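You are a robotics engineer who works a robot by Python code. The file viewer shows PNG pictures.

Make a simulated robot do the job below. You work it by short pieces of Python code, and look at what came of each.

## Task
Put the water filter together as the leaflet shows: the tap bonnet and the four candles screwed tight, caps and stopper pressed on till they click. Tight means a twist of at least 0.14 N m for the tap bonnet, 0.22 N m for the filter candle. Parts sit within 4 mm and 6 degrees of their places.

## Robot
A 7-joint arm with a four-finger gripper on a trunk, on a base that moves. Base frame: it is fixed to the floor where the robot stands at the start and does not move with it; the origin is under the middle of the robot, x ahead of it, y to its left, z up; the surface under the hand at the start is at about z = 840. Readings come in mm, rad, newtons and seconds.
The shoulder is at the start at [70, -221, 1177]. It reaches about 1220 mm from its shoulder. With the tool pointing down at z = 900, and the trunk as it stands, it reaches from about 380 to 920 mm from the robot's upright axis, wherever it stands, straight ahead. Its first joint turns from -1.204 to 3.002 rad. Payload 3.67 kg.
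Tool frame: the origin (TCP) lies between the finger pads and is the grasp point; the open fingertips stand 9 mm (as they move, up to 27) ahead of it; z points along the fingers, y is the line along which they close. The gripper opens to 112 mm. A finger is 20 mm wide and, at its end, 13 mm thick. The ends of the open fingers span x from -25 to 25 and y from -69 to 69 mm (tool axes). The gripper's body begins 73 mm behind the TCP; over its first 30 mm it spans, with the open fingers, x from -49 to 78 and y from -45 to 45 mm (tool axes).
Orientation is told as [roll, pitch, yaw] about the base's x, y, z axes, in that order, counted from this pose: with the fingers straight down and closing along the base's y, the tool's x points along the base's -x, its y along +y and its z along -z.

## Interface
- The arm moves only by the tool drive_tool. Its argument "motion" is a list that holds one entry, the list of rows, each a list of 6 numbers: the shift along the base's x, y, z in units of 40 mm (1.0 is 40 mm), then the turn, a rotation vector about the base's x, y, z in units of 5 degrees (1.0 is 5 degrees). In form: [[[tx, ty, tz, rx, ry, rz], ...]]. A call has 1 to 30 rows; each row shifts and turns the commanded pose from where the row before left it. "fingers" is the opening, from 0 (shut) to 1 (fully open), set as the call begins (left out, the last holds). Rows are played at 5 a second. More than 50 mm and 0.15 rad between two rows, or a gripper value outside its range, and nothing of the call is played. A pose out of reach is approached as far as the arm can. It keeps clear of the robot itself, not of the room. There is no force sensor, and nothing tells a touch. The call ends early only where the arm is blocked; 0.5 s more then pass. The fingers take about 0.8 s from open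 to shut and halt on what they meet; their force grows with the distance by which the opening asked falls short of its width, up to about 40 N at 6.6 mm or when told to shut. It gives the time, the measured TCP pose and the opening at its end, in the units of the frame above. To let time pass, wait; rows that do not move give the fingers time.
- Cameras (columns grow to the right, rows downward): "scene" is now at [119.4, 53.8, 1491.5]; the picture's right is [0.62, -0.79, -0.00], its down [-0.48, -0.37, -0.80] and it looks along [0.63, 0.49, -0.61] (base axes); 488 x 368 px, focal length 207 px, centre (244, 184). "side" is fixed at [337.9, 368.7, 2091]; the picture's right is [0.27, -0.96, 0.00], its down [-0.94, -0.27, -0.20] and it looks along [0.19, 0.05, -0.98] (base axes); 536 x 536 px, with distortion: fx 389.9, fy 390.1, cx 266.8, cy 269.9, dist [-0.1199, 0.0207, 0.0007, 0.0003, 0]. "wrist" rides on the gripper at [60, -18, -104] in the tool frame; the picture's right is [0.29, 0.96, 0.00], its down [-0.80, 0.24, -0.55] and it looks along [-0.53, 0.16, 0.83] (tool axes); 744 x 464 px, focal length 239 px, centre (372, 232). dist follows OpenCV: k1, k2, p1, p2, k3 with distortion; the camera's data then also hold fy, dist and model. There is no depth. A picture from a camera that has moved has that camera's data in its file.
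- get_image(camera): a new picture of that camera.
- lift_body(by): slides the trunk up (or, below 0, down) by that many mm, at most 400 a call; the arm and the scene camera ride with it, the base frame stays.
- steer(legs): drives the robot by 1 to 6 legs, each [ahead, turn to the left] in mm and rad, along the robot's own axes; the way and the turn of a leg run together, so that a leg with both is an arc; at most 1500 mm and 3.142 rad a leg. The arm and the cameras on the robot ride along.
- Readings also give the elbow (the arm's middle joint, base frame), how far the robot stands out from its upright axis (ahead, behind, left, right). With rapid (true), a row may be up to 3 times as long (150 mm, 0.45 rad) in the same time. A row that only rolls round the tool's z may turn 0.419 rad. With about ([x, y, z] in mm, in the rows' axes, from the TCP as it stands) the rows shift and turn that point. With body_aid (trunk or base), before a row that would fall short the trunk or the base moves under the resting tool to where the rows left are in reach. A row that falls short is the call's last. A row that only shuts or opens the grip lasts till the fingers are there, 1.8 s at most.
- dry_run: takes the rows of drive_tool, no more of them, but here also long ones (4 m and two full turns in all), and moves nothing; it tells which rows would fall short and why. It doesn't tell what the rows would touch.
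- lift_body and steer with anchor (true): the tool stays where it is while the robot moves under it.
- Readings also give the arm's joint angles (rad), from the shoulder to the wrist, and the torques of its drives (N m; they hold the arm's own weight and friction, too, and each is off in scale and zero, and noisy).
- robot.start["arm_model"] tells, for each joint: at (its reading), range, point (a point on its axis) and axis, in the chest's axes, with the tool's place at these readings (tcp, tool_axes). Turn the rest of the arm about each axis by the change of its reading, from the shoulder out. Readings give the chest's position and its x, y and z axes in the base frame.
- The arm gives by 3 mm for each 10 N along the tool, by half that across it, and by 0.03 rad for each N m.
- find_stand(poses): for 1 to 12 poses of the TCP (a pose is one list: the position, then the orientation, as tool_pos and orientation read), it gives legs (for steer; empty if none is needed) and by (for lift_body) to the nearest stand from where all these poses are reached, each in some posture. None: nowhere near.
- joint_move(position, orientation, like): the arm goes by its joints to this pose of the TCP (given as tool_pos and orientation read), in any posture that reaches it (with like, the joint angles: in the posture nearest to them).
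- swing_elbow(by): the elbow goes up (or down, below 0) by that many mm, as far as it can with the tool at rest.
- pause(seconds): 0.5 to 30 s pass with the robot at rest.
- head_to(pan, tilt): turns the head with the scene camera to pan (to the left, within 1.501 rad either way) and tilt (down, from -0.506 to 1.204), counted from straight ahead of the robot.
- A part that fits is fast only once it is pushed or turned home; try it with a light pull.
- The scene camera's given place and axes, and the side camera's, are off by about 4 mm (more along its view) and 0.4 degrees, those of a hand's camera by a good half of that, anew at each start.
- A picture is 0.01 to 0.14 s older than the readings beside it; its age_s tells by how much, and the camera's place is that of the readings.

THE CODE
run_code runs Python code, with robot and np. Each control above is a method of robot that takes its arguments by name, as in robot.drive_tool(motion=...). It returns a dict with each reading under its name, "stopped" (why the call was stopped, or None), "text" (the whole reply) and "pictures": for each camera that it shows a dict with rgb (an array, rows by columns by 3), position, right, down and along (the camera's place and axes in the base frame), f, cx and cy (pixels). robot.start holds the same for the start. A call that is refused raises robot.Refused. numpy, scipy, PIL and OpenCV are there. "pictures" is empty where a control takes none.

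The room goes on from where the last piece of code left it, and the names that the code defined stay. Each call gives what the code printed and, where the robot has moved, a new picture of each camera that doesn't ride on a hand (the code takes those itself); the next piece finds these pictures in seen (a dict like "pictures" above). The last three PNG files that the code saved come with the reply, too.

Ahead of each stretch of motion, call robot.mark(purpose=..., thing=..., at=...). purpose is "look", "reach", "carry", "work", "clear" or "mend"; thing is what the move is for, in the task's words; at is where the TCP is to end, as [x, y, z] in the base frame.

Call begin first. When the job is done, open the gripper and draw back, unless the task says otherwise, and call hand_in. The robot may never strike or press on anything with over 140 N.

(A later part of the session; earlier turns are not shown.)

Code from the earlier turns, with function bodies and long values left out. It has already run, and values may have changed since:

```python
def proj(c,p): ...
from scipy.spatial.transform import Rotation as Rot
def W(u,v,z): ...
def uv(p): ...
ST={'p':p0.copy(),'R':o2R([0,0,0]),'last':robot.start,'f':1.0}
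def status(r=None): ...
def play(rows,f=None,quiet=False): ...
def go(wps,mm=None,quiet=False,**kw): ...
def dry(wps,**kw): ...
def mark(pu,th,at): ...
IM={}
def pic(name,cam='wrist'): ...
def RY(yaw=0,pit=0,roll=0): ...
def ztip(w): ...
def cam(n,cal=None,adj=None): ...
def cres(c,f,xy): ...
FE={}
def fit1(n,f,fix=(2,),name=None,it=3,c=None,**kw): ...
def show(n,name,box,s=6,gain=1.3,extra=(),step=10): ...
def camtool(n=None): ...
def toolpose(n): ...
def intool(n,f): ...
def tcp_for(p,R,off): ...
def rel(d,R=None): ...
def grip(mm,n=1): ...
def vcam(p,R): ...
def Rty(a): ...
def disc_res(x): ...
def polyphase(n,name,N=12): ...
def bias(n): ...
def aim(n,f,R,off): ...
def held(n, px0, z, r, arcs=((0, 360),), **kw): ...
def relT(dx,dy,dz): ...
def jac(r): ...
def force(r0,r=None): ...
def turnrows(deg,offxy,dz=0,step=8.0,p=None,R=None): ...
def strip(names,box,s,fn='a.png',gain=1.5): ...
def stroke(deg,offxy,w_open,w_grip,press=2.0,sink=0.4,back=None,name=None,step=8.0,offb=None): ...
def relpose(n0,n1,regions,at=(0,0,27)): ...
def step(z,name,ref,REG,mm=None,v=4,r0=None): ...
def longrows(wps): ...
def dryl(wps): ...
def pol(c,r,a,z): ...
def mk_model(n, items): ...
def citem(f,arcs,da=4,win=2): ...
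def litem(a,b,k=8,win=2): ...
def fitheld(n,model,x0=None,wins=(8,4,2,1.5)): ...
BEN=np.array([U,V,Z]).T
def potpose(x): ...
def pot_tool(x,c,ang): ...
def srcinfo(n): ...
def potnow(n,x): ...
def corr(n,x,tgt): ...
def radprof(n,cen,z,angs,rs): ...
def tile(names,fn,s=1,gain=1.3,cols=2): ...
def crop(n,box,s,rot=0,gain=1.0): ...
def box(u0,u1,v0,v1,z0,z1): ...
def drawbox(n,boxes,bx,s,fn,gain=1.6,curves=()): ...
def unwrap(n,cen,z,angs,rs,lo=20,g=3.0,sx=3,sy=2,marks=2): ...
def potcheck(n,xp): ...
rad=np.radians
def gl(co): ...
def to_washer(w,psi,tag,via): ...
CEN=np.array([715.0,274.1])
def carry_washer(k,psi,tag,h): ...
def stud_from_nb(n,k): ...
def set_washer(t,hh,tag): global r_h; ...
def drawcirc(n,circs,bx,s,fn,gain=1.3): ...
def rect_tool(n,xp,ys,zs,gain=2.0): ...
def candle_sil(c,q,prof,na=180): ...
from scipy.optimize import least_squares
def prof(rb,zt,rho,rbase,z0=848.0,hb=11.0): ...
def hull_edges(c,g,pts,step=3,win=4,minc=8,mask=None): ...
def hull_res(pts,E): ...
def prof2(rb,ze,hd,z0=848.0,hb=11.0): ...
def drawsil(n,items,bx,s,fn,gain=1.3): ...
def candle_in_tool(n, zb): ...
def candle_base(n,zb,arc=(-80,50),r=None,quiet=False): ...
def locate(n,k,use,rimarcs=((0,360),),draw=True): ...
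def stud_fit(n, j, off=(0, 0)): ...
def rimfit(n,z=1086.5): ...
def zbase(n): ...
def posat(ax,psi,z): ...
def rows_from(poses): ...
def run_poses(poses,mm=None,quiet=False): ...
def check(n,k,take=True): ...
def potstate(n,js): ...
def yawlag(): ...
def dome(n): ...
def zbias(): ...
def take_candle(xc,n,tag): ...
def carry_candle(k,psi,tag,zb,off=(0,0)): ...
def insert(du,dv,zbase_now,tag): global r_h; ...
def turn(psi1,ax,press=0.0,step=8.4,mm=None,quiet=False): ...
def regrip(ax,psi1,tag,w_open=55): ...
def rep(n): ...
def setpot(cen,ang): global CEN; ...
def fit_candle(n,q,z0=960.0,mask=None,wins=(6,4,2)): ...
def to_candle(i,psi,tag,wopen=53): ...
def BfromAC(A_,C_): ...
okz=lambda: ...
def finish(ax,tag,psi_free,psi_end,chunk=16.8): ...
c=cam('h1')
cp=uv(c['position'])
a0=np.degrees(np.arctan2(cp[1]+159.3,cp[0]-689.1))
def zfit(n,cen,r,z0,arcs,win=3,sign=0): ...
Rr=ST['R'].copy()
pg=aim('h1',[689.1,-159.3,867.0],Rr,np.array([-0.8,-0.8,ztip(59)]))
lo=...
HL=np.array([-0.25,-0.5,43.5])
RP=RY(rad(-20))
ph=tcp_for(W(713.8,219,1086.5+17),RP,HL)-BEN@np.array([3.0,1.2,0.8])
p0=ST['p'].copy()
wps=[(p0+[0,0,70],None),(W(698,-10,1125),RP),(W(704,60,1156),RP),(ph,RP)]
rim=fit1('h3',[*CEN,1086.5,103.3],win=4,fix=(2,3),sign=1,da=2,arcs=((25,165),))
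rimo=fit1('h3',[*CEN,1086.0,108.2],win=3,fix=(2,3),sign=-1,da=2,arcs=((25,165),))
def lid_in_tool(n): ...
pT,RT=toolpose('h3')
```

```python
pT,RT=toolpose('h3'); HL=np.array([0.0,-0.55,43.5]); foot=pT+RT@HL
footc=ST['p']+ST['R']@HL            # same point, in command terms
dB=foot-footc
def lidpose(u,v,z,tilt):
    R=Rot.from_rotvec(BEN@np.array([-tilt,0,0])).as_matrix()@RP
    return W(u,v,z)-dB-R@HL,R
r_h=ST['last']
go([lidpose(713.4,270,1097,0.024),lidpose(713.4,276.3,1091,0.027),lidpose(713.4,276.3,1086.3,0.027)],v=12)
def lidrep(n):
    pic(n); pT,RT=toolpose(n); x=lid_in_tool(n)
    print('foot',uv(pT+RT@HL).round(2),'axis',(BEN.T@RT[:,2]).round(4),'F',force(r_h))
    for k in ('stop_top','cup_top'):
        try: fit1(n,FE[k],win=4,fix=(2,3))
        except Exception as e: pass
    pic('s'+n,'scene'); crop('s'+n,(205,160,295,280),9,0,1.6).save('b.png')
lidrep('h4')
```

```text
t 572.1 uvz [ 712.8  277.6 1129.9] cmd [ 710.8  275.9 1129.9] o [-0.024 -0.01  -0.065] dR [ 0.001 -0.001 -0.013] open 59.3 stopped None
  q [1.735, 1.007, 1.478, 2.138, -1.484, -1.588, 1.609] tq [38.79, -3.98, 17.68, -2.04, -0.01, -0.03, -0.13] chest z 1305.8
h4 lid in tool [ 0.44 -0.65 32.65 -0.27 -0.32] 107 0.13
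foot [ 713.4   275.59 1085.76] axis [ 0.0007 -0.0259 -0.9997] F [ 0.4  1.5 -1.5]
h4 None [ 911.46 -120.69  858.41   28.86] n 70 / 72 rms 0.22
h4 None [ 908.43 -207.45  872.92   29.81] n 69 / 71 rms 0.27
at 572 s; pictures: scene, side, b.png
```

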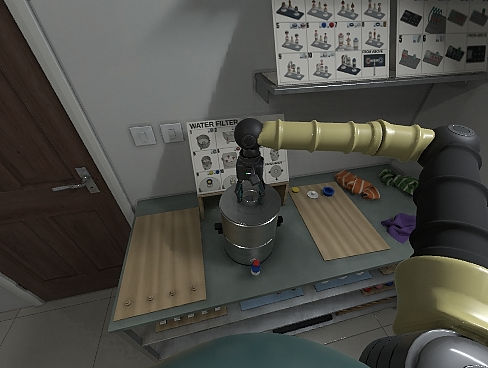

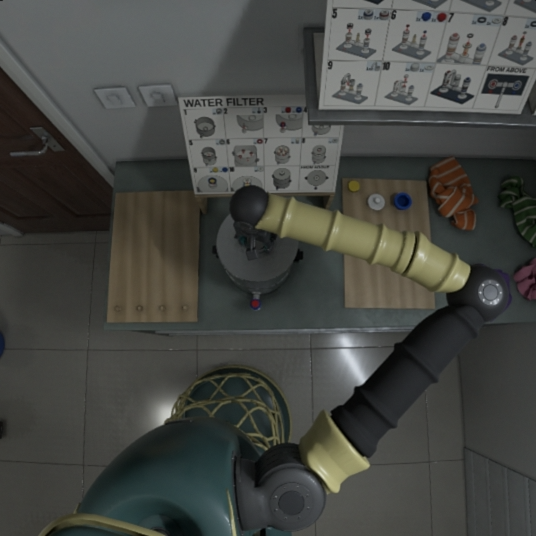

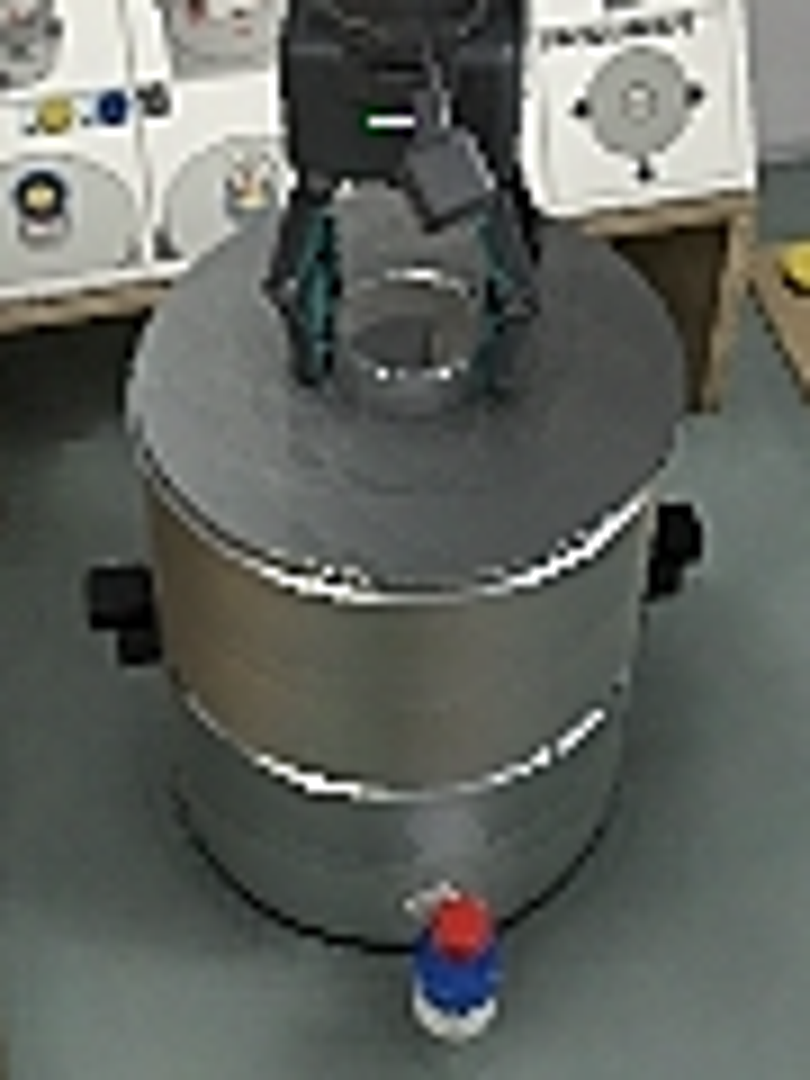

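```python
go([lidpose(713.4,279.9,1086.0,0.027),lidpose(713.4,279.9,1085.3,0.012),lidpose(713.4,279.6,1083.5,0.0)],v=2.5,w=0.01)
lidrep('h5')
```

```text
t 573.8 uvz [ 712.6  278.1 1128.8] cmd [ 710.8  278.  1127.1] o [-0.003 -0.006 -0.064] dR [-0.003 -0.006 -0.012] open 59.3 stopped None
  q [1.719, 1.012, 1.494, 2.14, -1.485, -1.574, 1.607] tq [37.57, -4.73, 18.15, -1.66, 0.15, 0.14, -0.16] chest z 1304.0
h5 lid in tool [ 0.47 -0.54 32.69 -0.18 -0.16] 109 0.18
foot [ 713.31  278.29 1083.82] axis [ 0.004  -0.0043 -1.    ] F [ 0.9  0.4 -1.5]
h5 None [ 911.71 -121.67  858.41   28.86] n 69 / 72 rms 0.24
h5 None [ 908.59 -208.66  872.92   29.81] n 68 / 71 rms 0.23
at 574 s; pictures: scene, side, b.png
```

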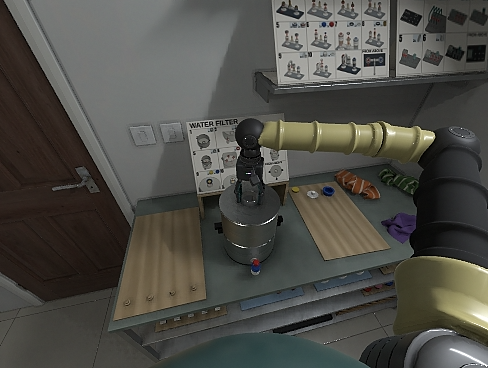

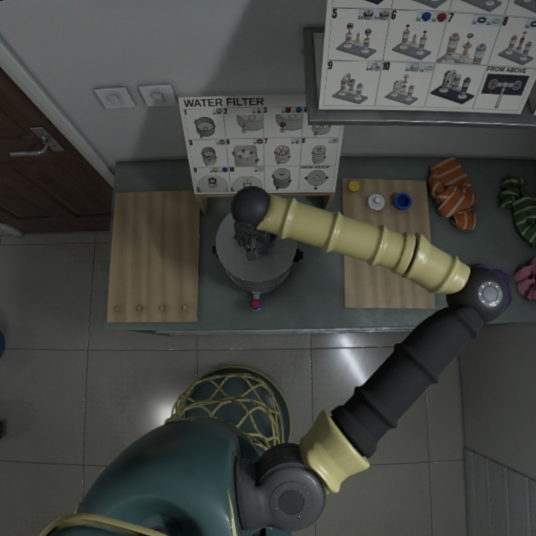

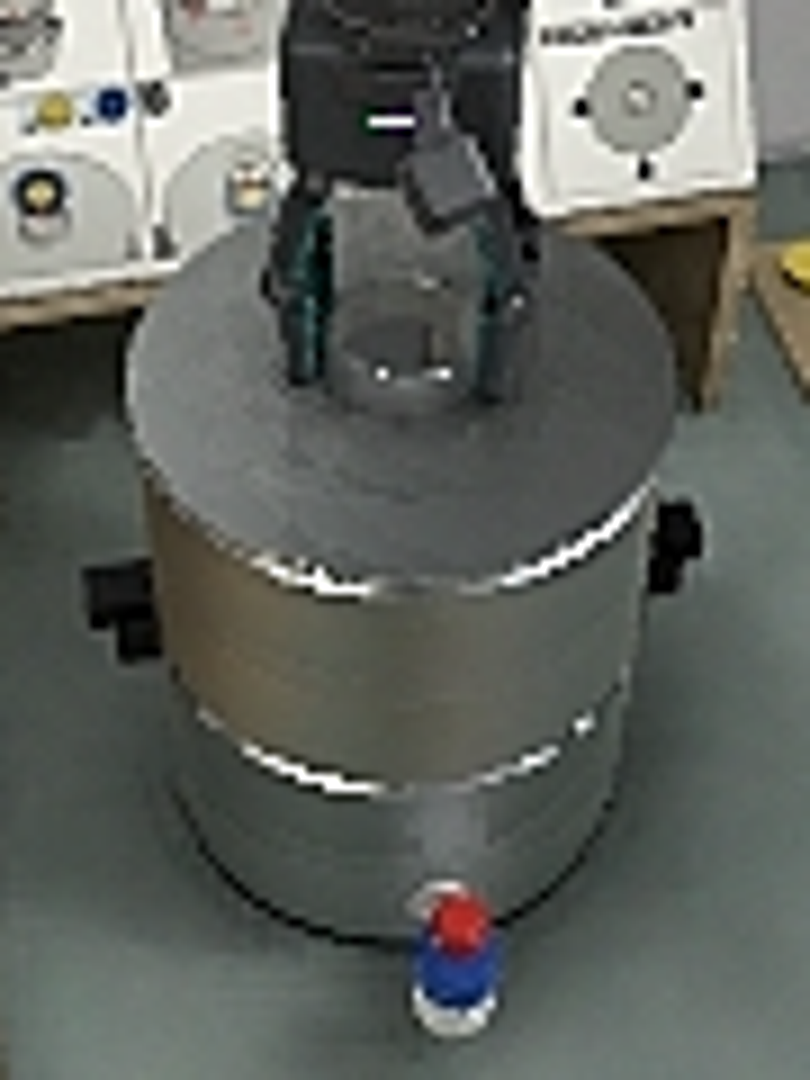

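```python
go([rel((0,0,-5.0))],v=3)
lidrep('h6')
```

```text
t 574.7 uvz [ 711.6  278.8 1123.6] cmd [ 710.8  278.  1122.1] o [-0.003 -0.006 -0.064] dR [-0.003 -0.006 -0.012] open 59.3 stopped None
  q [1.717, 1.014, 1.489, 2.142, -1.491, -1.567, 1.607] tq [36.38, -3.79, 17.52, -2.08, 0.21, -0.18, -0.16] chest z 1304.0
h6 lid in tool [ 0.3  -0.67 32.58 -0.79 -0.57] 98 0.16
foot [ 712.54  279.2  1079.91] axis [ 0.0054 -0.0045 -1.    ] F [ 1.2  1.9 -0.5]
h6 None [ 911.55 -121.36  858.41   28.86] n 68 / 72 rms 0.25
h6 None [ 908.41 -208.28  872.92   29.81] n 68 / 71 rms 0.27
at 575 s; pictures: scene, side, b.png
```

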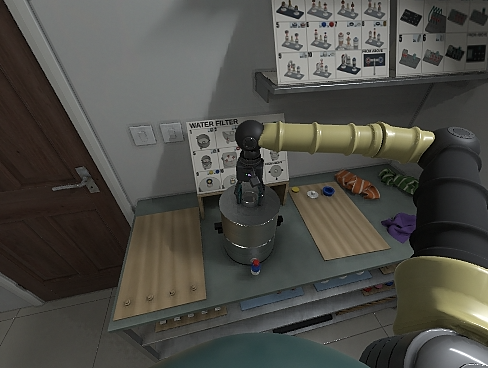

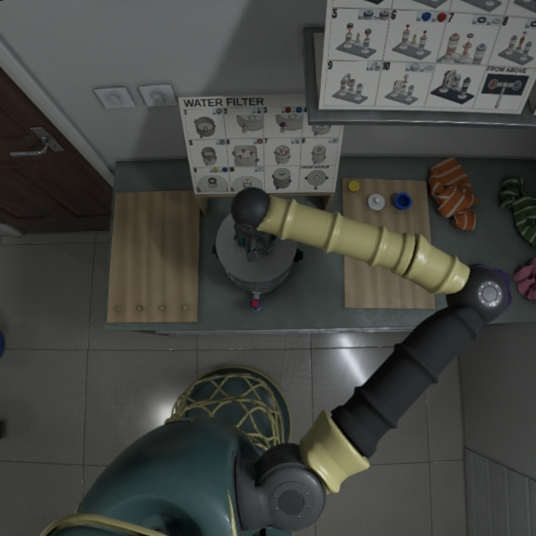

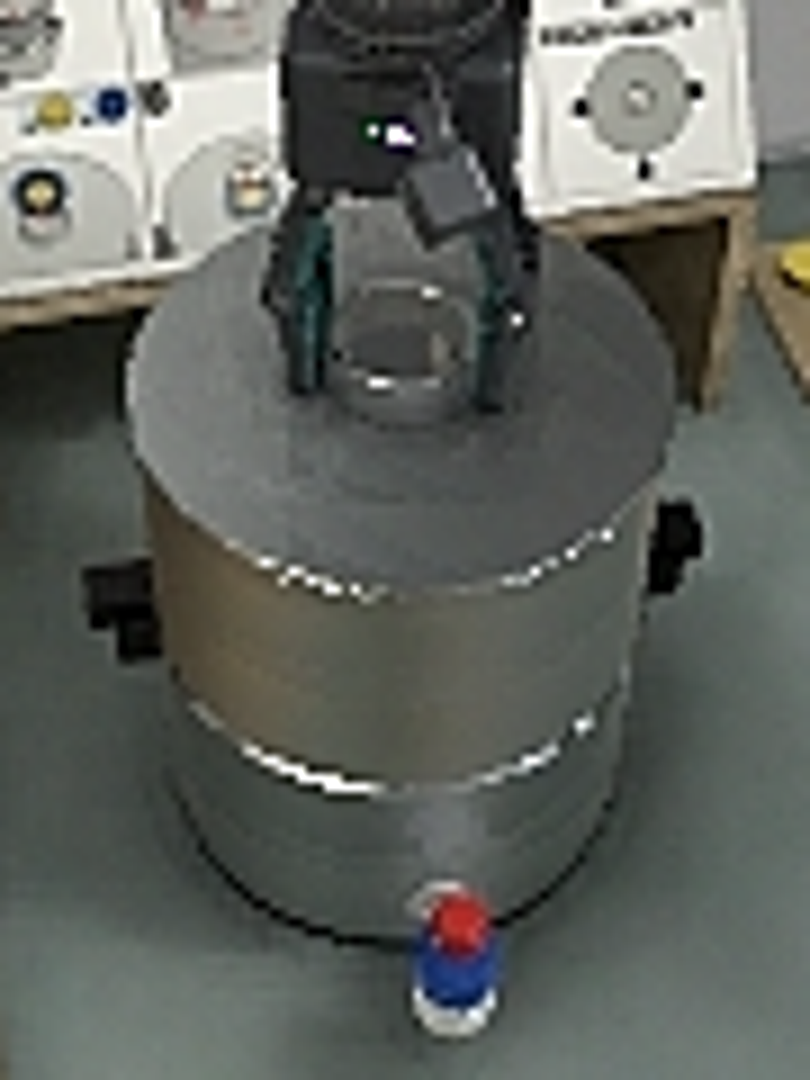

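```python
status()
```

```text
t 574.7 uvz [ 711.6  278.8 1123.6] cmd [ 710.8  278.  1122.1] o [-0.003 -0.006 -0.064] dR [-0.003 -0.006 -0.012] open 59.3 stopped None
  q [1.717, 1.014, 1.489, 2.142, -1.491, -1.567, 1.607] tq [36.38, -3.79, 17.52, -2.08, 0.21, -0.18, -0.16] chest z 1304.0
at 575 s; pictures: none, as the robot has not moved
```

```python
mark('carry','lid',W(710.8,278,1117))
go([rel((0,0,-3))],v=3)
lidrep('h7')
```

```text
t 575.1 uvz [ 711.8  278.5 1123.6] cmd [ 710.8  278.  1119.1] o [-0.002 -0.007 -0.064] dR [-0.002 -0.007 -0.012] open 59.3 stopped None
  q [1.717, 1.014, 1.487, 2.142, -1.491, -1.566, 1.606] tq [31.36, -4.91, 14.19, -2.11, 0.12, 0.15, -0.24] chest z 1305.0
h7 lid in tool [ 0.31 -0.75 32.54 -0.82 -0.58] 93 0.14
foot [ 712.8   278.94 1079.87] axis [ 0.0063 -0.0037 -1.    ] F [0.2 0.4 7.9]
h7 None [ 911.77 -121.82  858.41   28.86] n 68 / 72 rms 0.26
h7 None [ 908.79 -208.86  872.92   29.81] n 68 / 70 rms 0.2
at 575 s; pictures: scene, side, b.png
```

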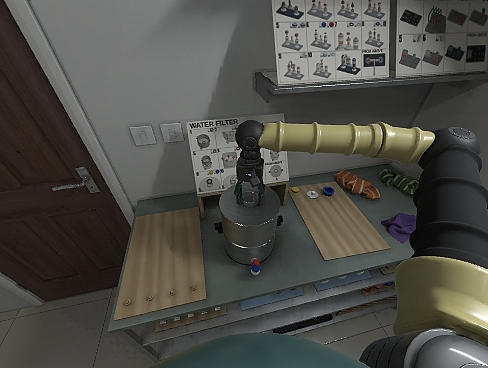

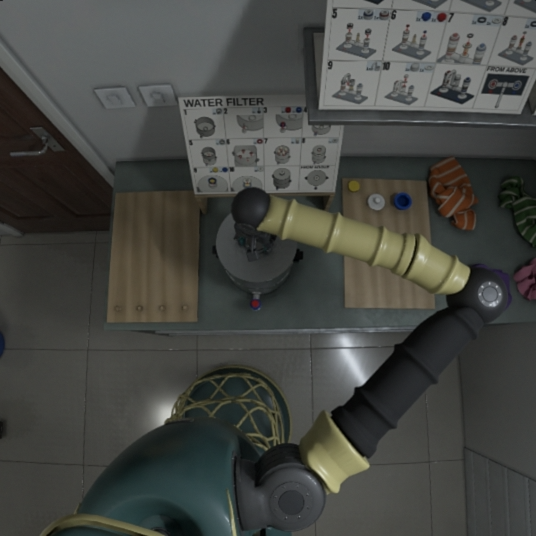

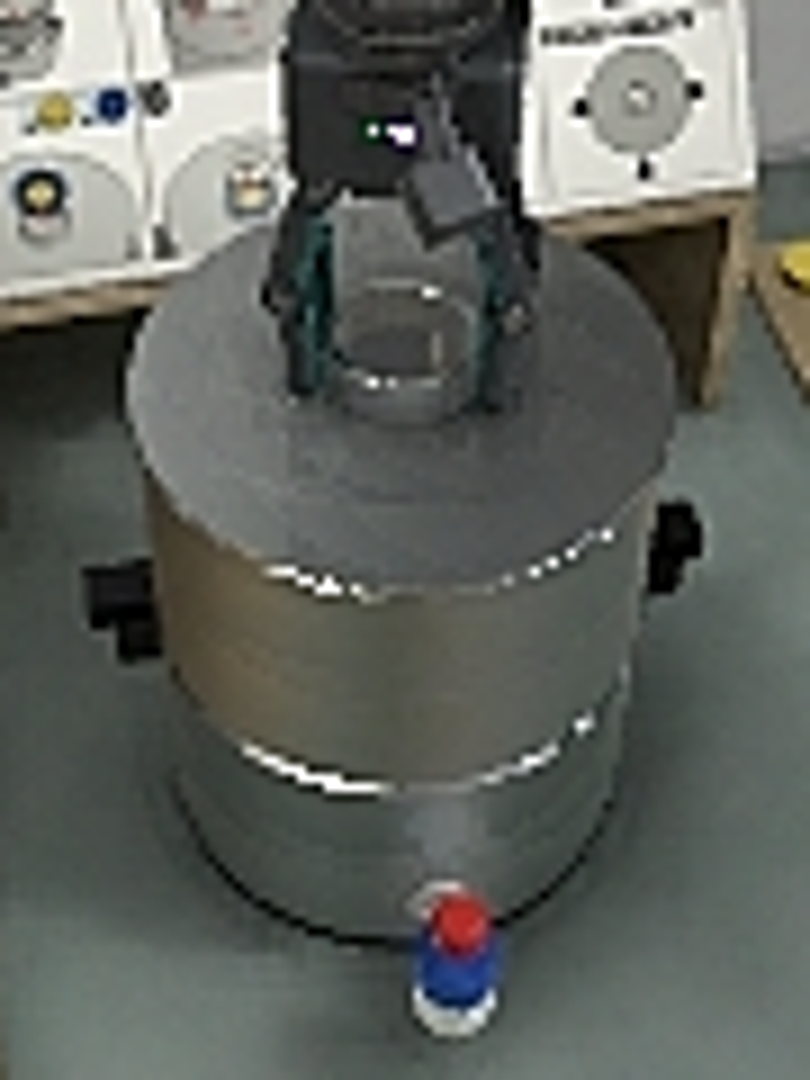

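```python
print({k:np.round(v,1) for k,v in FE.items()})
print([k for k in IM.keys()][-40:])
show('h7') if False else None
from PIL import Image
crop('h7',(0,0,744,464),2,0,1.3).save('a.png')
strip(['sh5','sh6','sh7'] if 'sh5' in IM else ['sh6','sh7'],(212,185,288,245),7,'b.png',1.6)
```

```text
{'bon_top': array([ 924.3, -275.8,  866.2,   16.5]), 'bon_hole': array([ 924.3, -275.8,  866.2,    3.8]), 'cup_top': array([ 910. , -211.4,  872.9,   29.8]), 'cup_in': array([ 910. , -211.6,  872.9,   21.4]), 'stop_top': array([ 913. , -123.5,  858.4,   28.9]), 'stop_knob': array([ 913. , -123.5,  873.5,    8.3]), 'gcap_top': array([890.7, -43.5, 859.4,  23.5]), 'yel_top': array([971.7, -50.5, 858.2,  19.5]), 'cart_top': array([ 843.2, -119.9,  921.2,   19.7]), 'bon_c': array([ 924.3, -275.8,  866.2]), 'red_top': array([ 972.8, -110.6,  856.9,   10.8]), 'stem_top': array([ 970.6, -179.2,  886.2]), 'stem_base': array([ 970.6, -179.2,  852.1]), 'trayR_bl': array([1005.2,  -13. ,  847.7]), 'trayR_br': array([1006.4, -327.2,  818.8]), 'lid_out': array([ 690.3, -159.8,  859.1,  108.1]), 'low_rim': array([715.2, 275.1, 963.3, 105.8]), 'up_rim': array([774.7, 588.9, 982.2, 104.9]), 'neck_in': array([ 688.3, -162.1,  885. ,   25.9]), 'red_c': array([ 972.8, -110.5,  856.9]), 'tap': array([570.1, 276.4, 899.5]), 'ring': array([715.2, 275. , 866.8]), 'stem_disc': array([ 970.7, -179.2,  851.3,    7.7]), 'stem_rod': array([ 970.3, -179.3,  886.1,    2.9]), 'cart_bot': array([ 843.3, -120. ,  848.1,   19.4]), 'tap_top': array([570.1, 276.4, 899.5,  11.9]), 'tap_in': array([569.9, 276.3, 899.5,   8.7]), 'low_out': array([715.2, 275.1, 963.4, 107.8]), 'low_in': array([715.4, 275.2, 963.5, 102.7]), 'ring_out': array([715.2, 275. , 866.8,  26.1]), 'ring_in': array([715. , 274.9, 866.6,  21. ]),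 'tap_sh': array([570.1, 276.4, 889. ,  16.2]), 'stemin_top': array([570.4, 275.4, 928.7,   2.6]), 'stemin_base': array([570.4, 275.8, 894.9,   3.6]), 'red_bot': array([ 972.8, -110.6,  846.9,   10.6]), 'bonf_top': array([569.3, 276.5, 908.4,  16.6]), 'stem2_top': array([570.1, 275.4, 928.1]), 'gcap_bot': array([890.7, -43.5, 847.7,  23.4]), 'cartin_top': array([714.8, 275. , 926. ,  19.6]), 'up_in': array([774.7, 588.9, 982.2, 103.1]), 'up_out': array([774.6, 588.7, 981.8, 108.6]), 'low2_out': array([714.7, 274.9, 964.4, 106.5]), 'low2_in': array([714.8, 274.7, 964.4, 102.3]), 'w0': array([567. , 516.9, 858.5,  16. ]), 'w1': array([567.4, 590.9, 858.9,  15.8]), 'w2': array([567.6, 665.2, 858.5,  15.9]), 'w3': array([568.1, 738.6, 858.9,  15.8]), 'up_floor': array([775. , 589. , 849.8,  98.5]), 'studA': array([733.9, 628.9, 865.9]), 'studB': array([814.8, 630.3, 863.8]), 'studC': array([814.8, 550.4, 864. ]), 'lug0': array([639.7, 599.7, 859.2]), 'lug1': array([640.1, 577.4, 888.7]), 'lug2': array([667.8, 577.1, 878.5]), 'lug3': array([667.7, 599.4, 875.1]), 'sD': array([675.2, 235. , 975.6,   4.8]), 'sC': array([675.3, 314.5, 968.5,   6.7]), 'sB': array([753.5, 234.7, 968.5,   6.3]), 'sA': array([755.1, 313.7, 972.1,   5. ]), 'up2_in': array([ 715.4,  274. , 1086.5,  102.9]), 'up2_out': array([ 716. ,  274. , 1086.5,  107.1]), 'up3_in': array([ 714. ,  279.2, 1084.9,  103.3])}
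['e11_1', 'e11_2', 'e11_3', 'e11_4', 'e12', 'f0u', 'f0', 'f1o', 'f1g', 'f2', 'f3a', 'f3b', 'f4', 'f5o', 'f5g', 'f9', 'f6', 'f7o', 'f7g', 'f8', 'f10o', 'f10g', 'f11_', 'f11_0', 'f11_1', 'f11_2', 'f12', 'h0', 'h1', 'h2o', 'h2g', 'h3', 'h4', 'sh4', 'h5', 'sh5', 'h6', 'sh6', 'h7', 'sh7']
at 575 s; pictures: a.png, b.png
```

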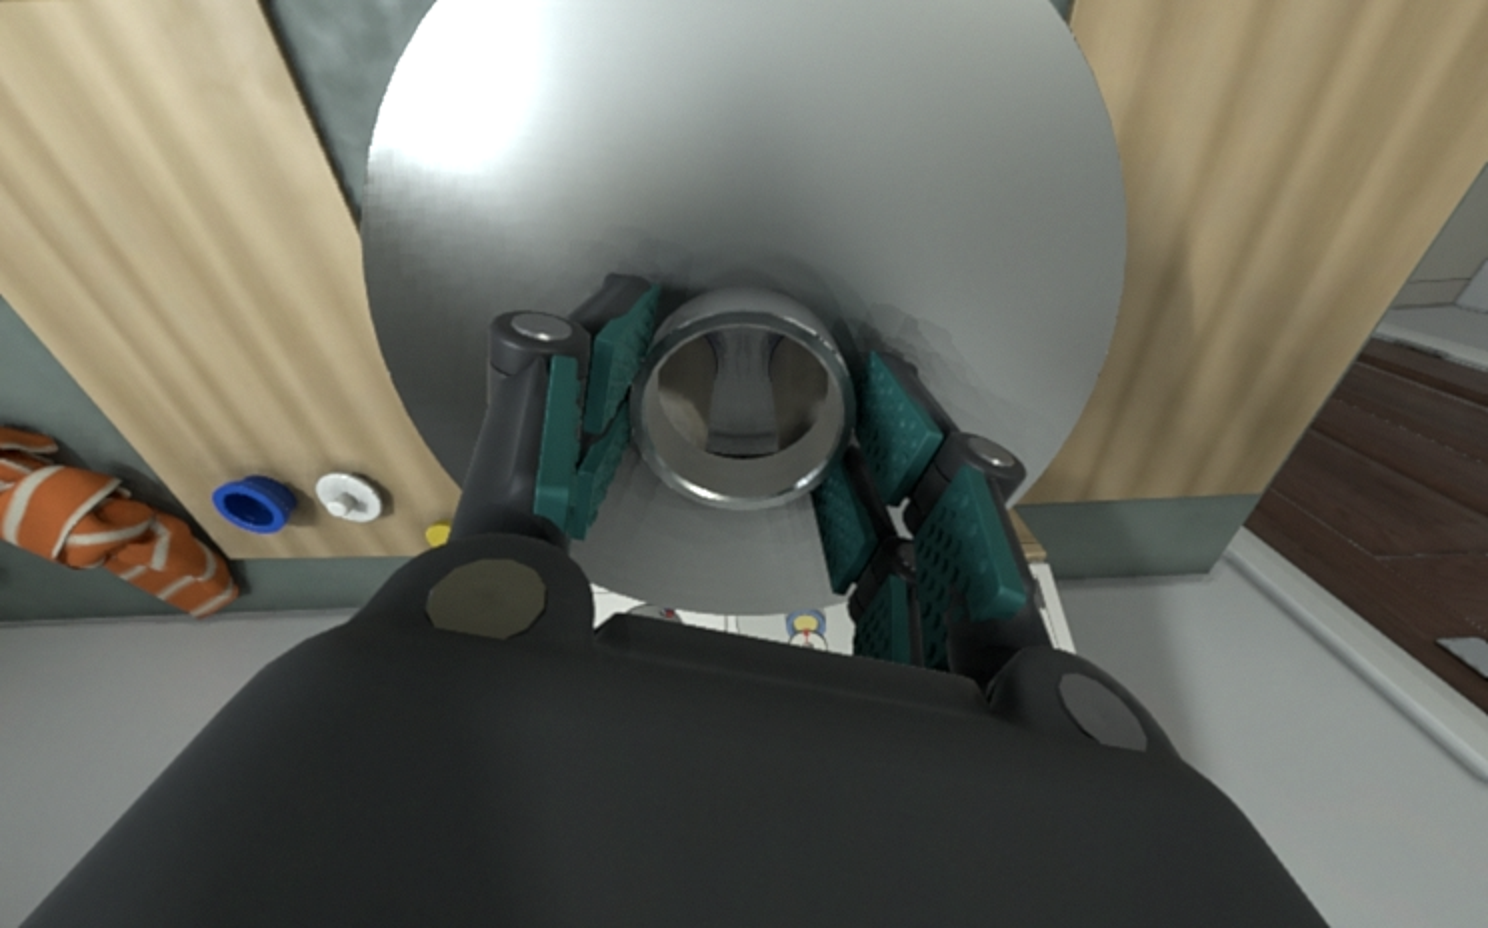

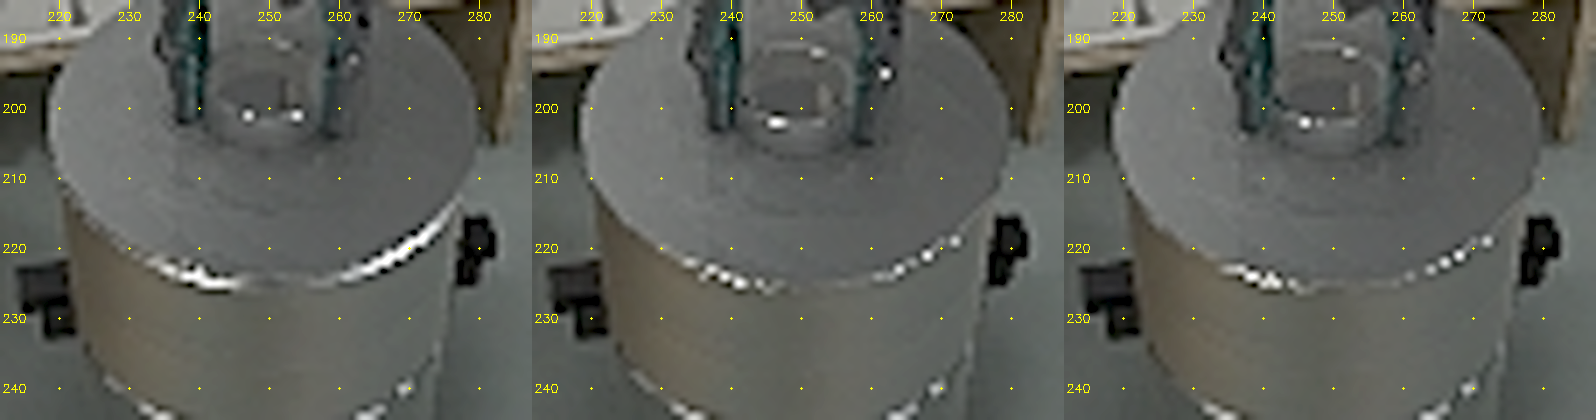

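```python
mark('work','lid',W(710.8,278,1116))
go([rel((0,0,-3))],v=3)
lidrep('h8')
```

```text
t 575.7 uvz [ 711.8  278.5 1123.5] cmd [ 710.8  278.  1116.1] o [ 0.003 -0.005 -0.061] dR [ 0.003 -0.005 -0.009] open 59.3 stopped None
  q [1.717, 1.016, 1.485, 2.14, -1.489, -1.564, 1.6] tq [26.2, -3.32, 12.42, -3.16, -0.12, 0.6, 0.26] chest z 1305.0
h8 lid in tool [ 0.19 -0.88 32.43 -1.05 -0.59] 93 0.17
foot [ 713.08  278.23 1079.48] axis [ 0.0057  0.     -1.    ] F [-2.  -0.1 14. ]
h8 None [ 910.87 -119.72  858.41   28.86] n 68 / 72 rms 0.21
h8 None [ 907.64 -206.09  872.92   29.81] n 68 / 70 rms 0.27
at 576 s; pictures: scene, side, b.png
```

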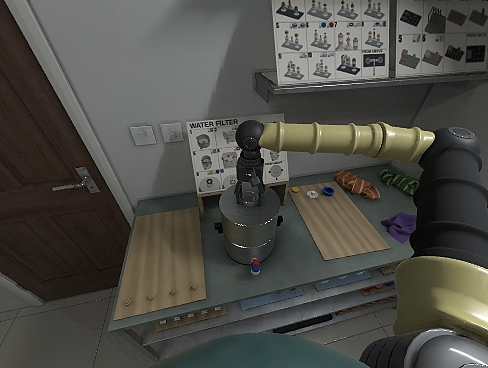

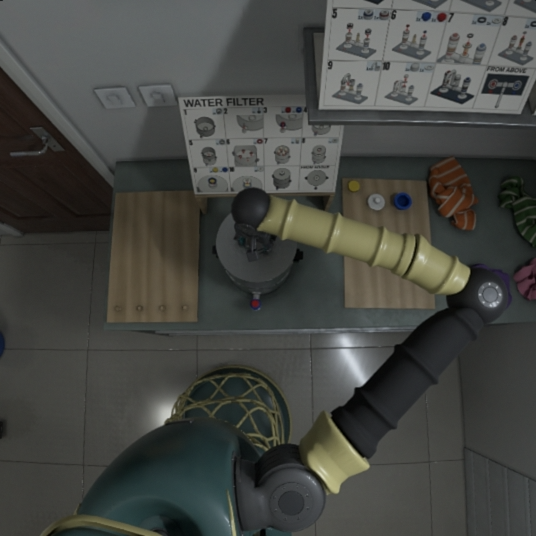

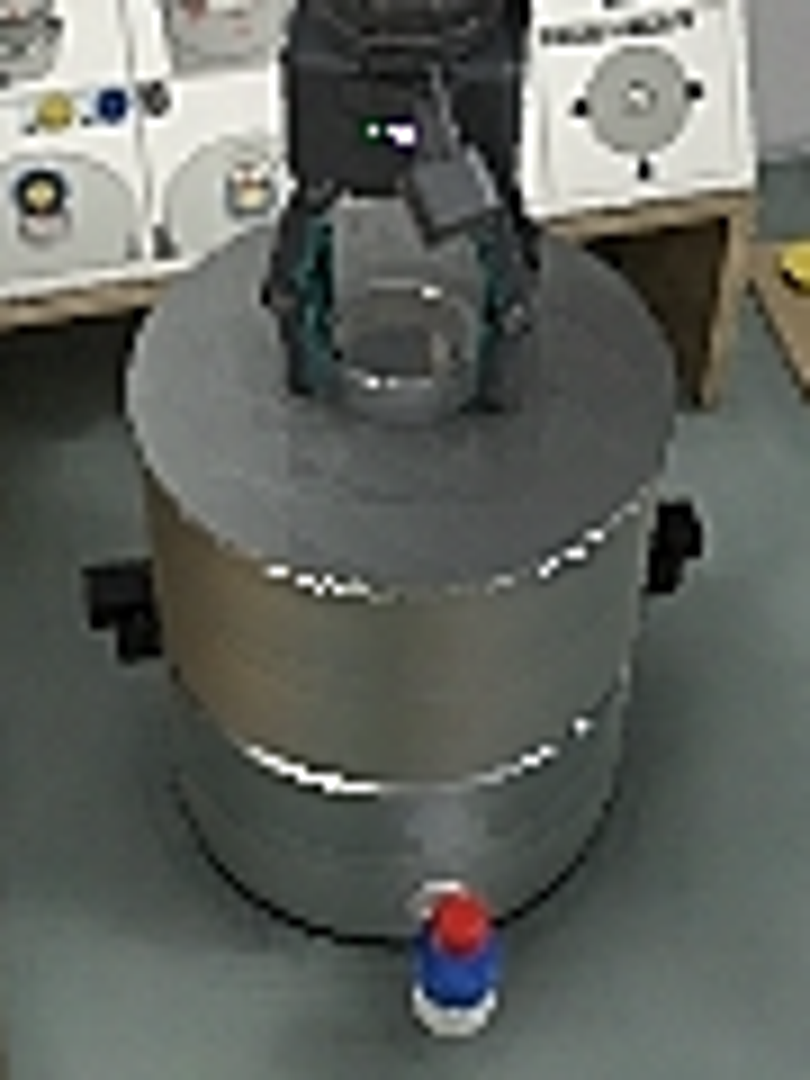

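```python
mark('clear','lid',W(710.8,278,1170))
go([rel((0,0,5))],v=5,quiet=True)
pic('h9g')
grip(74,1)
pic('h9o')
go([(W(710.8,278,1168),None)],v=25)
pic('h10')
crop('h10',(180,0,560,330),3,0,1.3).save('a.png')
pic('sh10','scene'); crop('sh10',(205,160,295,280),9,0,1.6).save('b.png')
```

```text
t 576.9 uvz [ 713.9  278.7 1121.6] cmd [ 710.8  278.  1121.1] o [ 0.    -0.004 -0.067] dR [-0.    -0.004 -0.015] open 73.3 stopped None
  q [1.719, 1.016, 1.482, 2.14, -1.489, -1.56, 1.606] tq [36.12, -3.66, 18.06, -2.35, 0.11, 0.08, -0.15] chest z 1304.8
t 577.9 uvz [ 714.2  278.7 1168.7] cmd [ 710.8  278.  1168. ] o [ 0.    -0.004 -0.067] dR [-0.    -0.004 -0.015] open 73.3 stopped None
  q [1.785, 1.011, 1.51, 2.128, -1.414, -1.613, 1.6] tq [35.5, -6.72, 16.81, -3.94, 0.04, -0.04, -0.27] chest z 1301.5
at 578 s; pictures: scene, side, a.png, b.png
```

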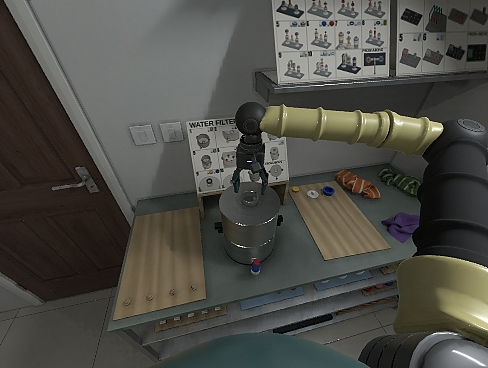

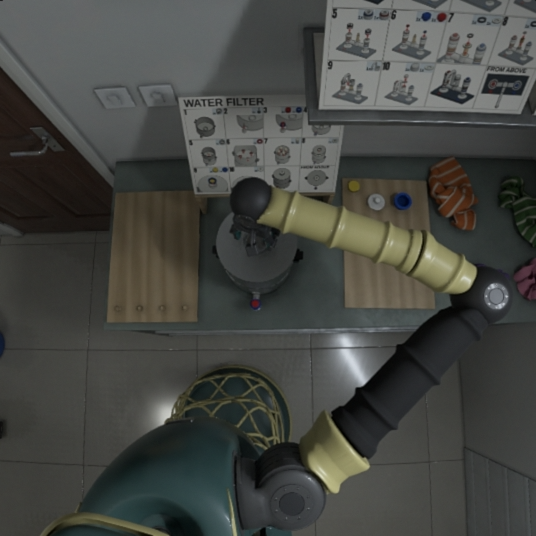

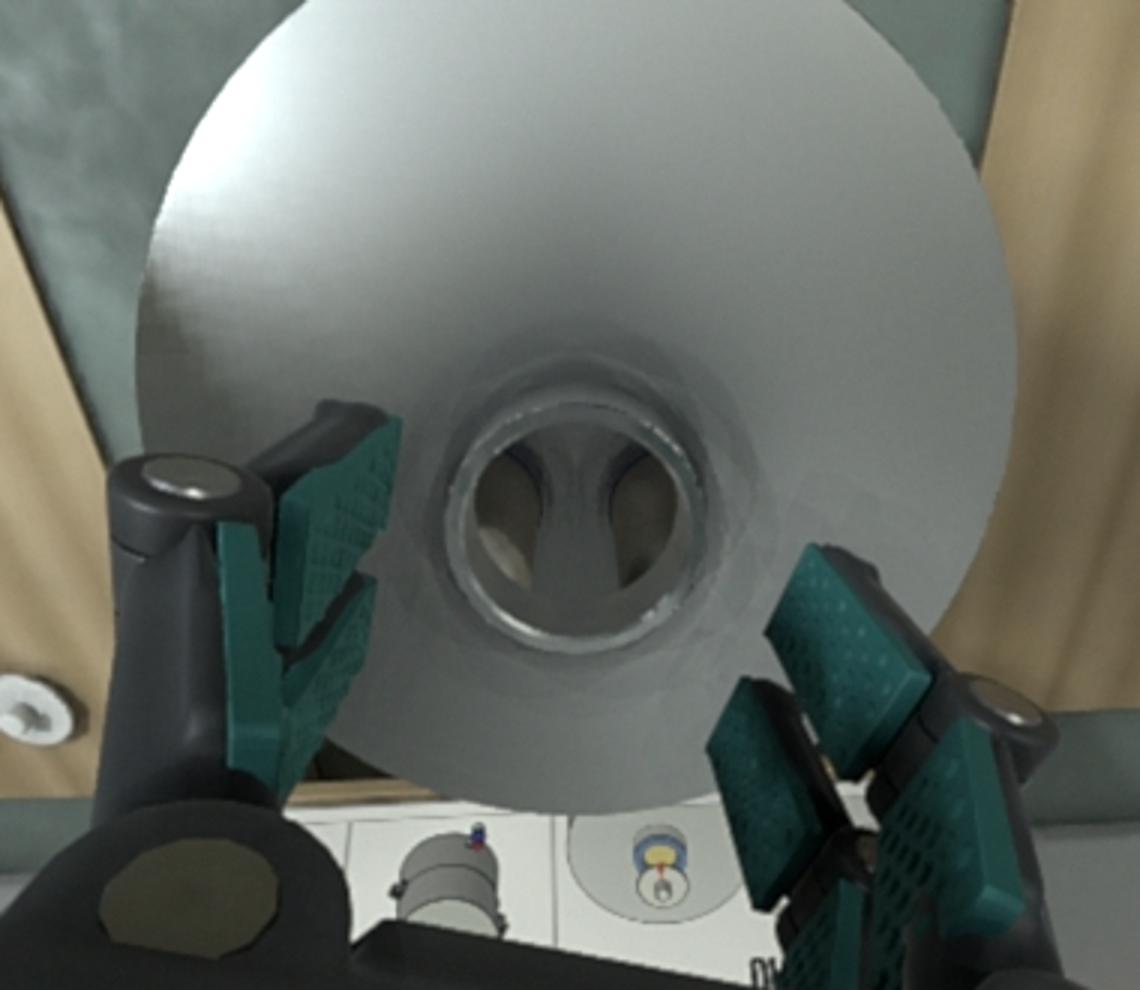

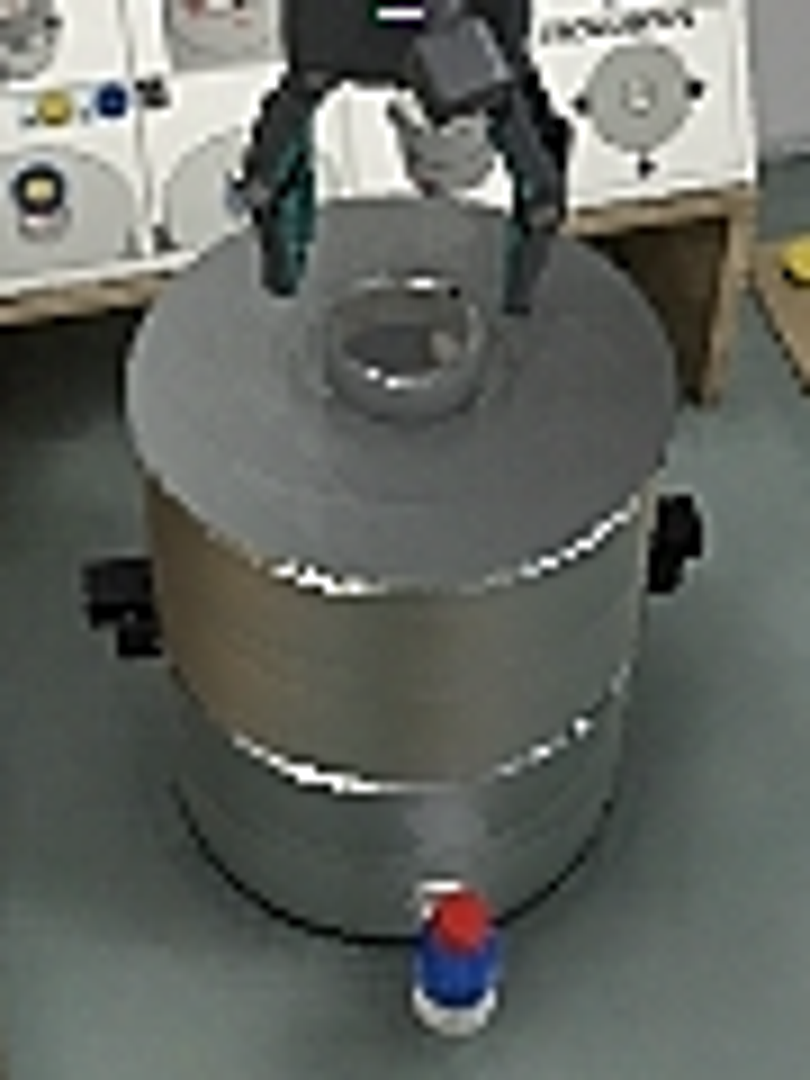

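```python
for n in ('h9o','h10'):
    fit1(n,[713,278.5,1091,107.9],fix=(3,),name='lid2_out',win=4)
    fit1(n,[713,278.5,1115,26.3],fix=(2,),name='neck2_in',win=3)
    fit1(n,[713,278.5,1115,30.2],fix=(2,),name='neck2_out',win=3)
drawcirc('h10',[(FE['neck2_in'],(255,0,0)),(FE['neck2_out'],(0,255,0))],(315,115,430,230),8,'a.png',1.6)
# earlier views of the cup
c=[]
for n in IM:
    try:
        if IM[n]['rgb'].shape[1]!=744: continue
        cc=cam(n); p=np.array(proj(cc,W(*FE['cup_top'][:3])[None])).ravel()
        d=np.linalg.norm(IM[n]['tool_pos']-W(*FE['cup_top'][:3]))
        if 20<p[0]<720 and 10<p[1]<330 and d<200: c.append((round(d),n,p.round()))
    except Exception as e: pass
print(sorted(c,key=lambda x:x[0]))
```

```text
h9o lid2_out [ 713.53  278.25 1090.54  107.9 ] n 41 / 46 rms 0.24
h9o neck2_in [ 711.94  278.26 1115.     25.29] n 61 / 62 rms 0.21
h9o neck2_out [ 712.56  278.28 1115.     29.57] n 64 / 70 rms 0.36
h10 lid2_out [ 714.01  278.68 1090.6   107.9 ] n 47 / 50 rms 0.3
h10 neck2_in [ 712.94  279.05 1115.     25.67] n 51 / 71 rms 0.36
h10 neck2_out [ 713.09  278.75 1115.     29.91] n 50 / 71 rms 0.29
[(83, 'b1', array([336., 308.])), (87, 't2', array([476.,  63.])), (91, 'b0', array([360., 276.])), (98, 't1', array([460.,  62.])), (125, 'g1', array([215., 208.])), (141, 't0', array([330.,  84.])), (146, 'g0', array([244., 183.])), (172, 'g6', array([39., 84.]))]
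at 578 s; pictures: a.png
```

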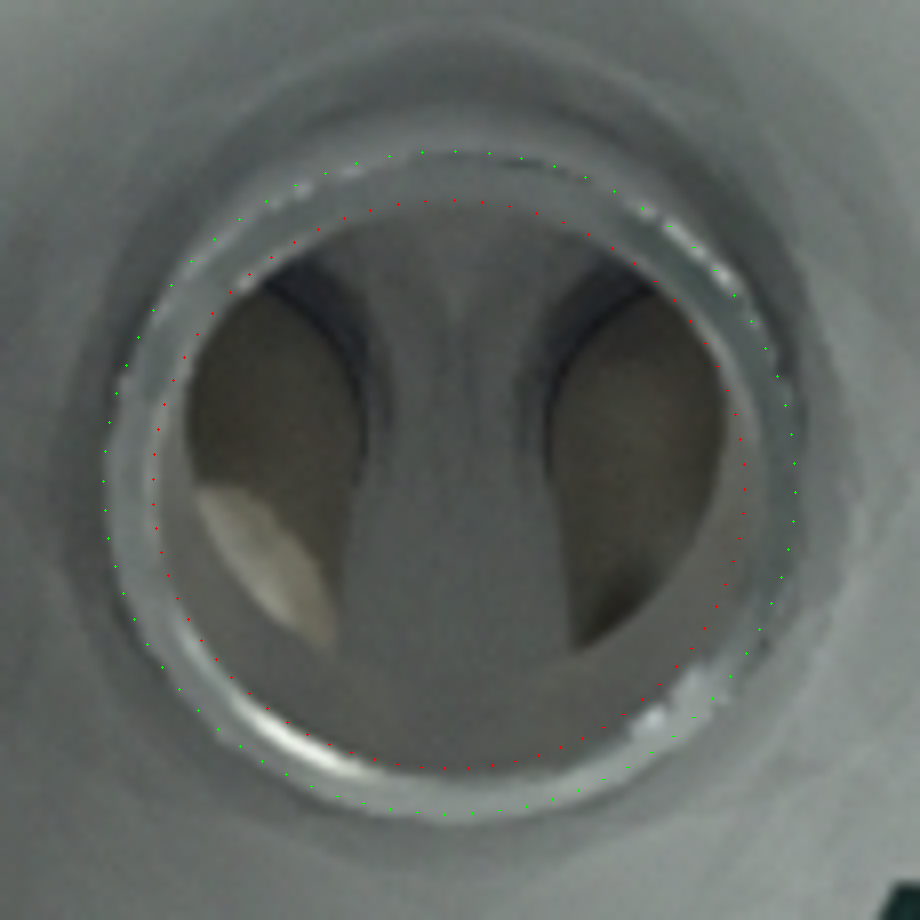

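```python
for n in ('h9o','h10'):
    fit1(n,[713.6,278.5,1112.7,26],fix=(2,),win=2)
    fit1(n,[713.6,278.5,1112.7,30.2],fix=(2,),win=2)
FE['neck']=np.array([713.7,278.5,1112.7,25.9])
ims=[]
for n in ('g6','t2','t0','g1'):
    p=np.array(proj(cam(n),W(910,-211.4,862)[None])).ravel(); x,y=int(p[0]),int(p[1])
    bx=(max(0,x-65),max(0,y-65),max(0,x-65)+130,max(0,y-65)+130)
    ims.append(drawcirc(n,[(FE['cup_top'],(255,0,0)),([910,-211.4,869.9,29.8],(0,255,0)),([910,-211.4,848,25],(255,255,0))],bx,6,None,1.6))
o=Image.new('RGB',(1560,1560))
for i,im in enumerate(ims): o.paste(im,((i%2)*780,(i//2)*780))
o.save('a.png')
```

```text
h9o None [ 713.21  278.17 1112.7    25.82] n 61 / 62 rms 0.21
h9o None [ 713.84  278.18 1112.7    30.19] n 64 / 70 rms 0.36
h10 None [ 713.84  279.   1112.7    26.04] n 51 / 71 rms 0.36
h10 None [ 713.99  278.69 1112.7    30.35] n 50 / 71 rms 0.29
at 578 s; pictures: a.png
```

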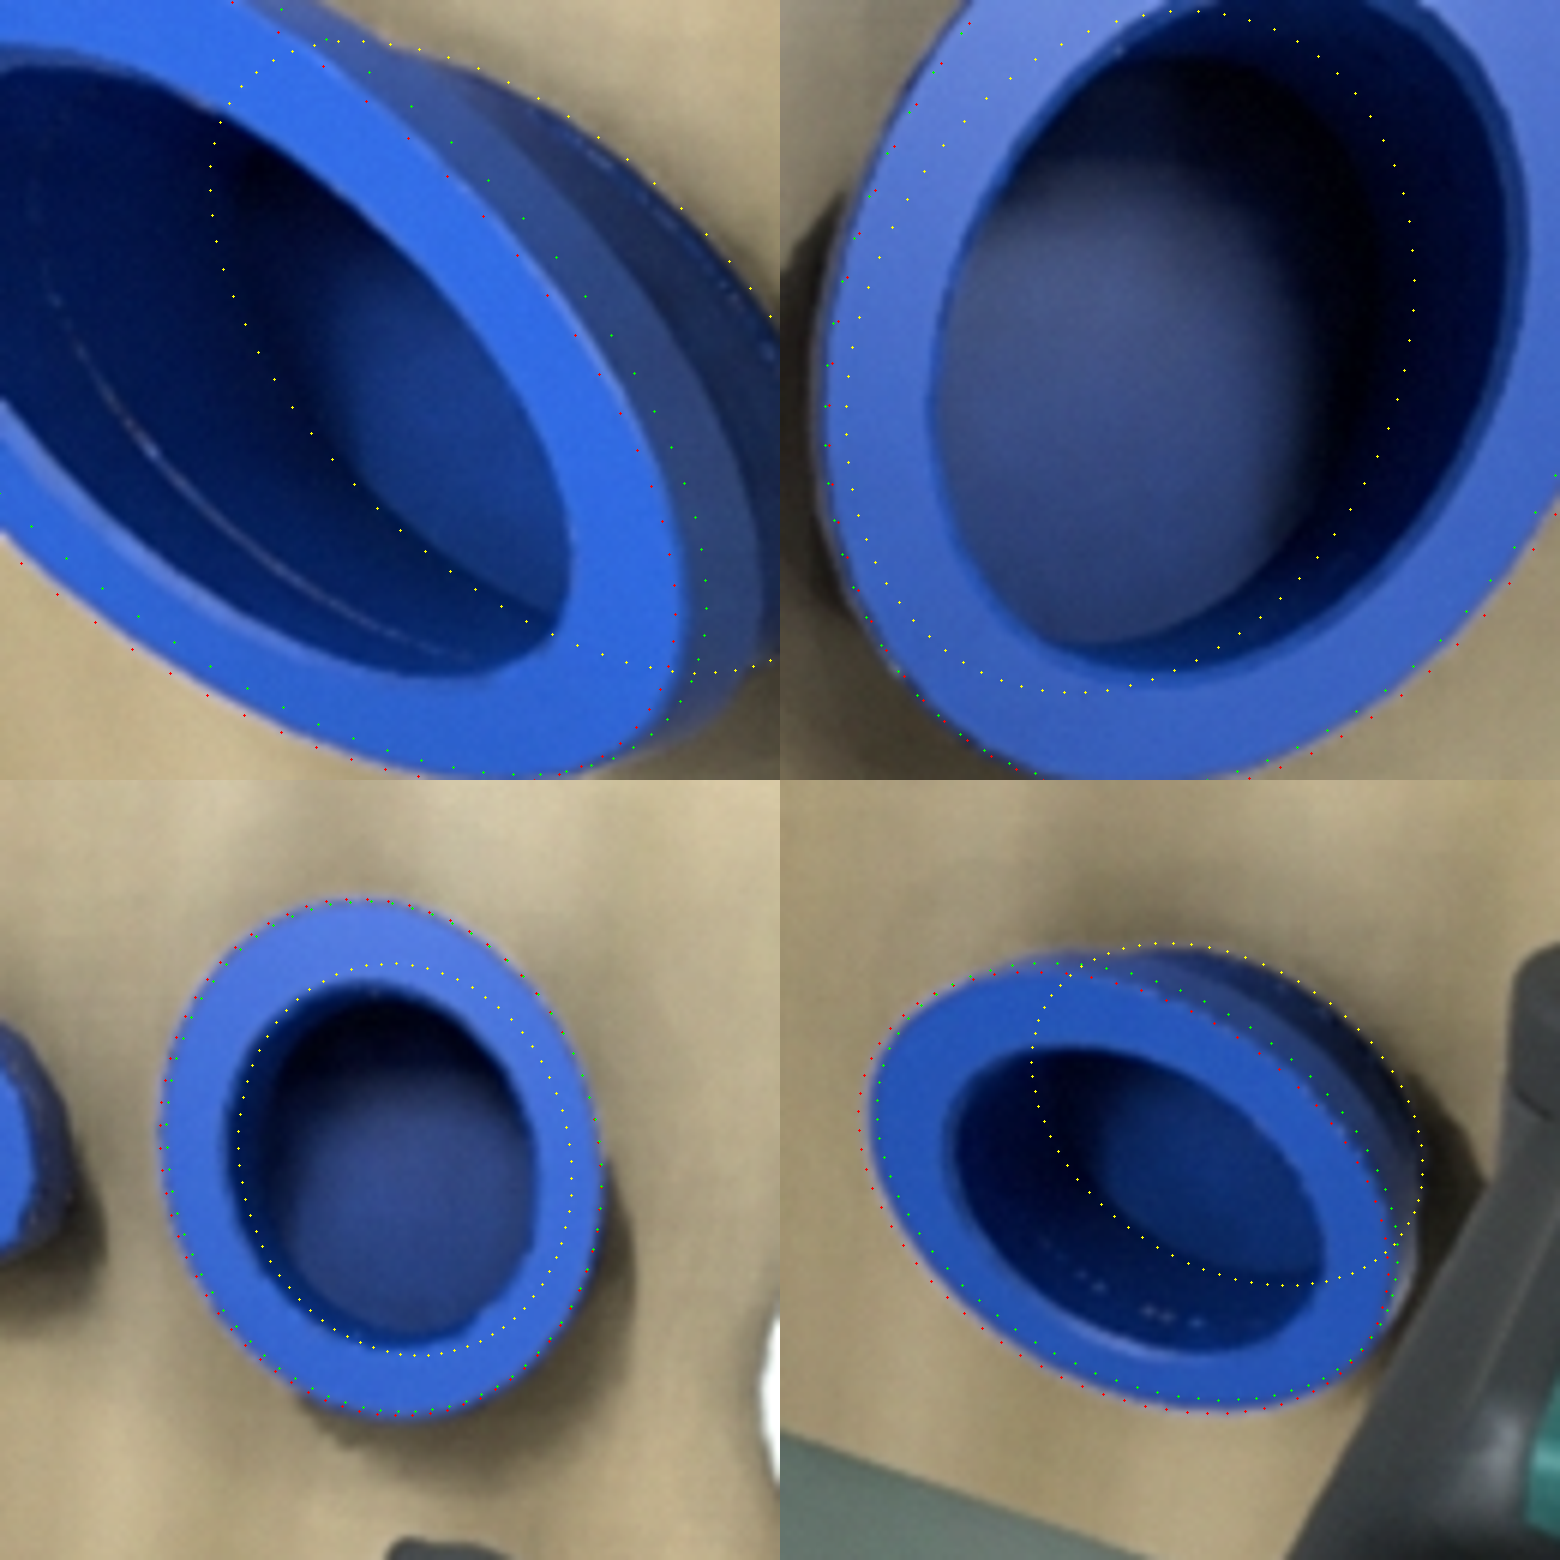

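```python
wps=[(W(745,120,1165),None),(W(860,-150,1020),None),(W(907.5,-212,965),None),(W(907.5,-212,935),None)]
dry(wps+[(W(907.5,-212,890),None)])
print(robot.start['arm_model'] if False else '', ST['last'].get('elbow'), uv(np.array(ST['last']['elbow'])))
```

```text
19 every row is in reach
 [544.4, -2.6, 1364.2] [ 519.85214271 -161.65354842 1364.2       ]
at 578 s; pictures: scene, side
```

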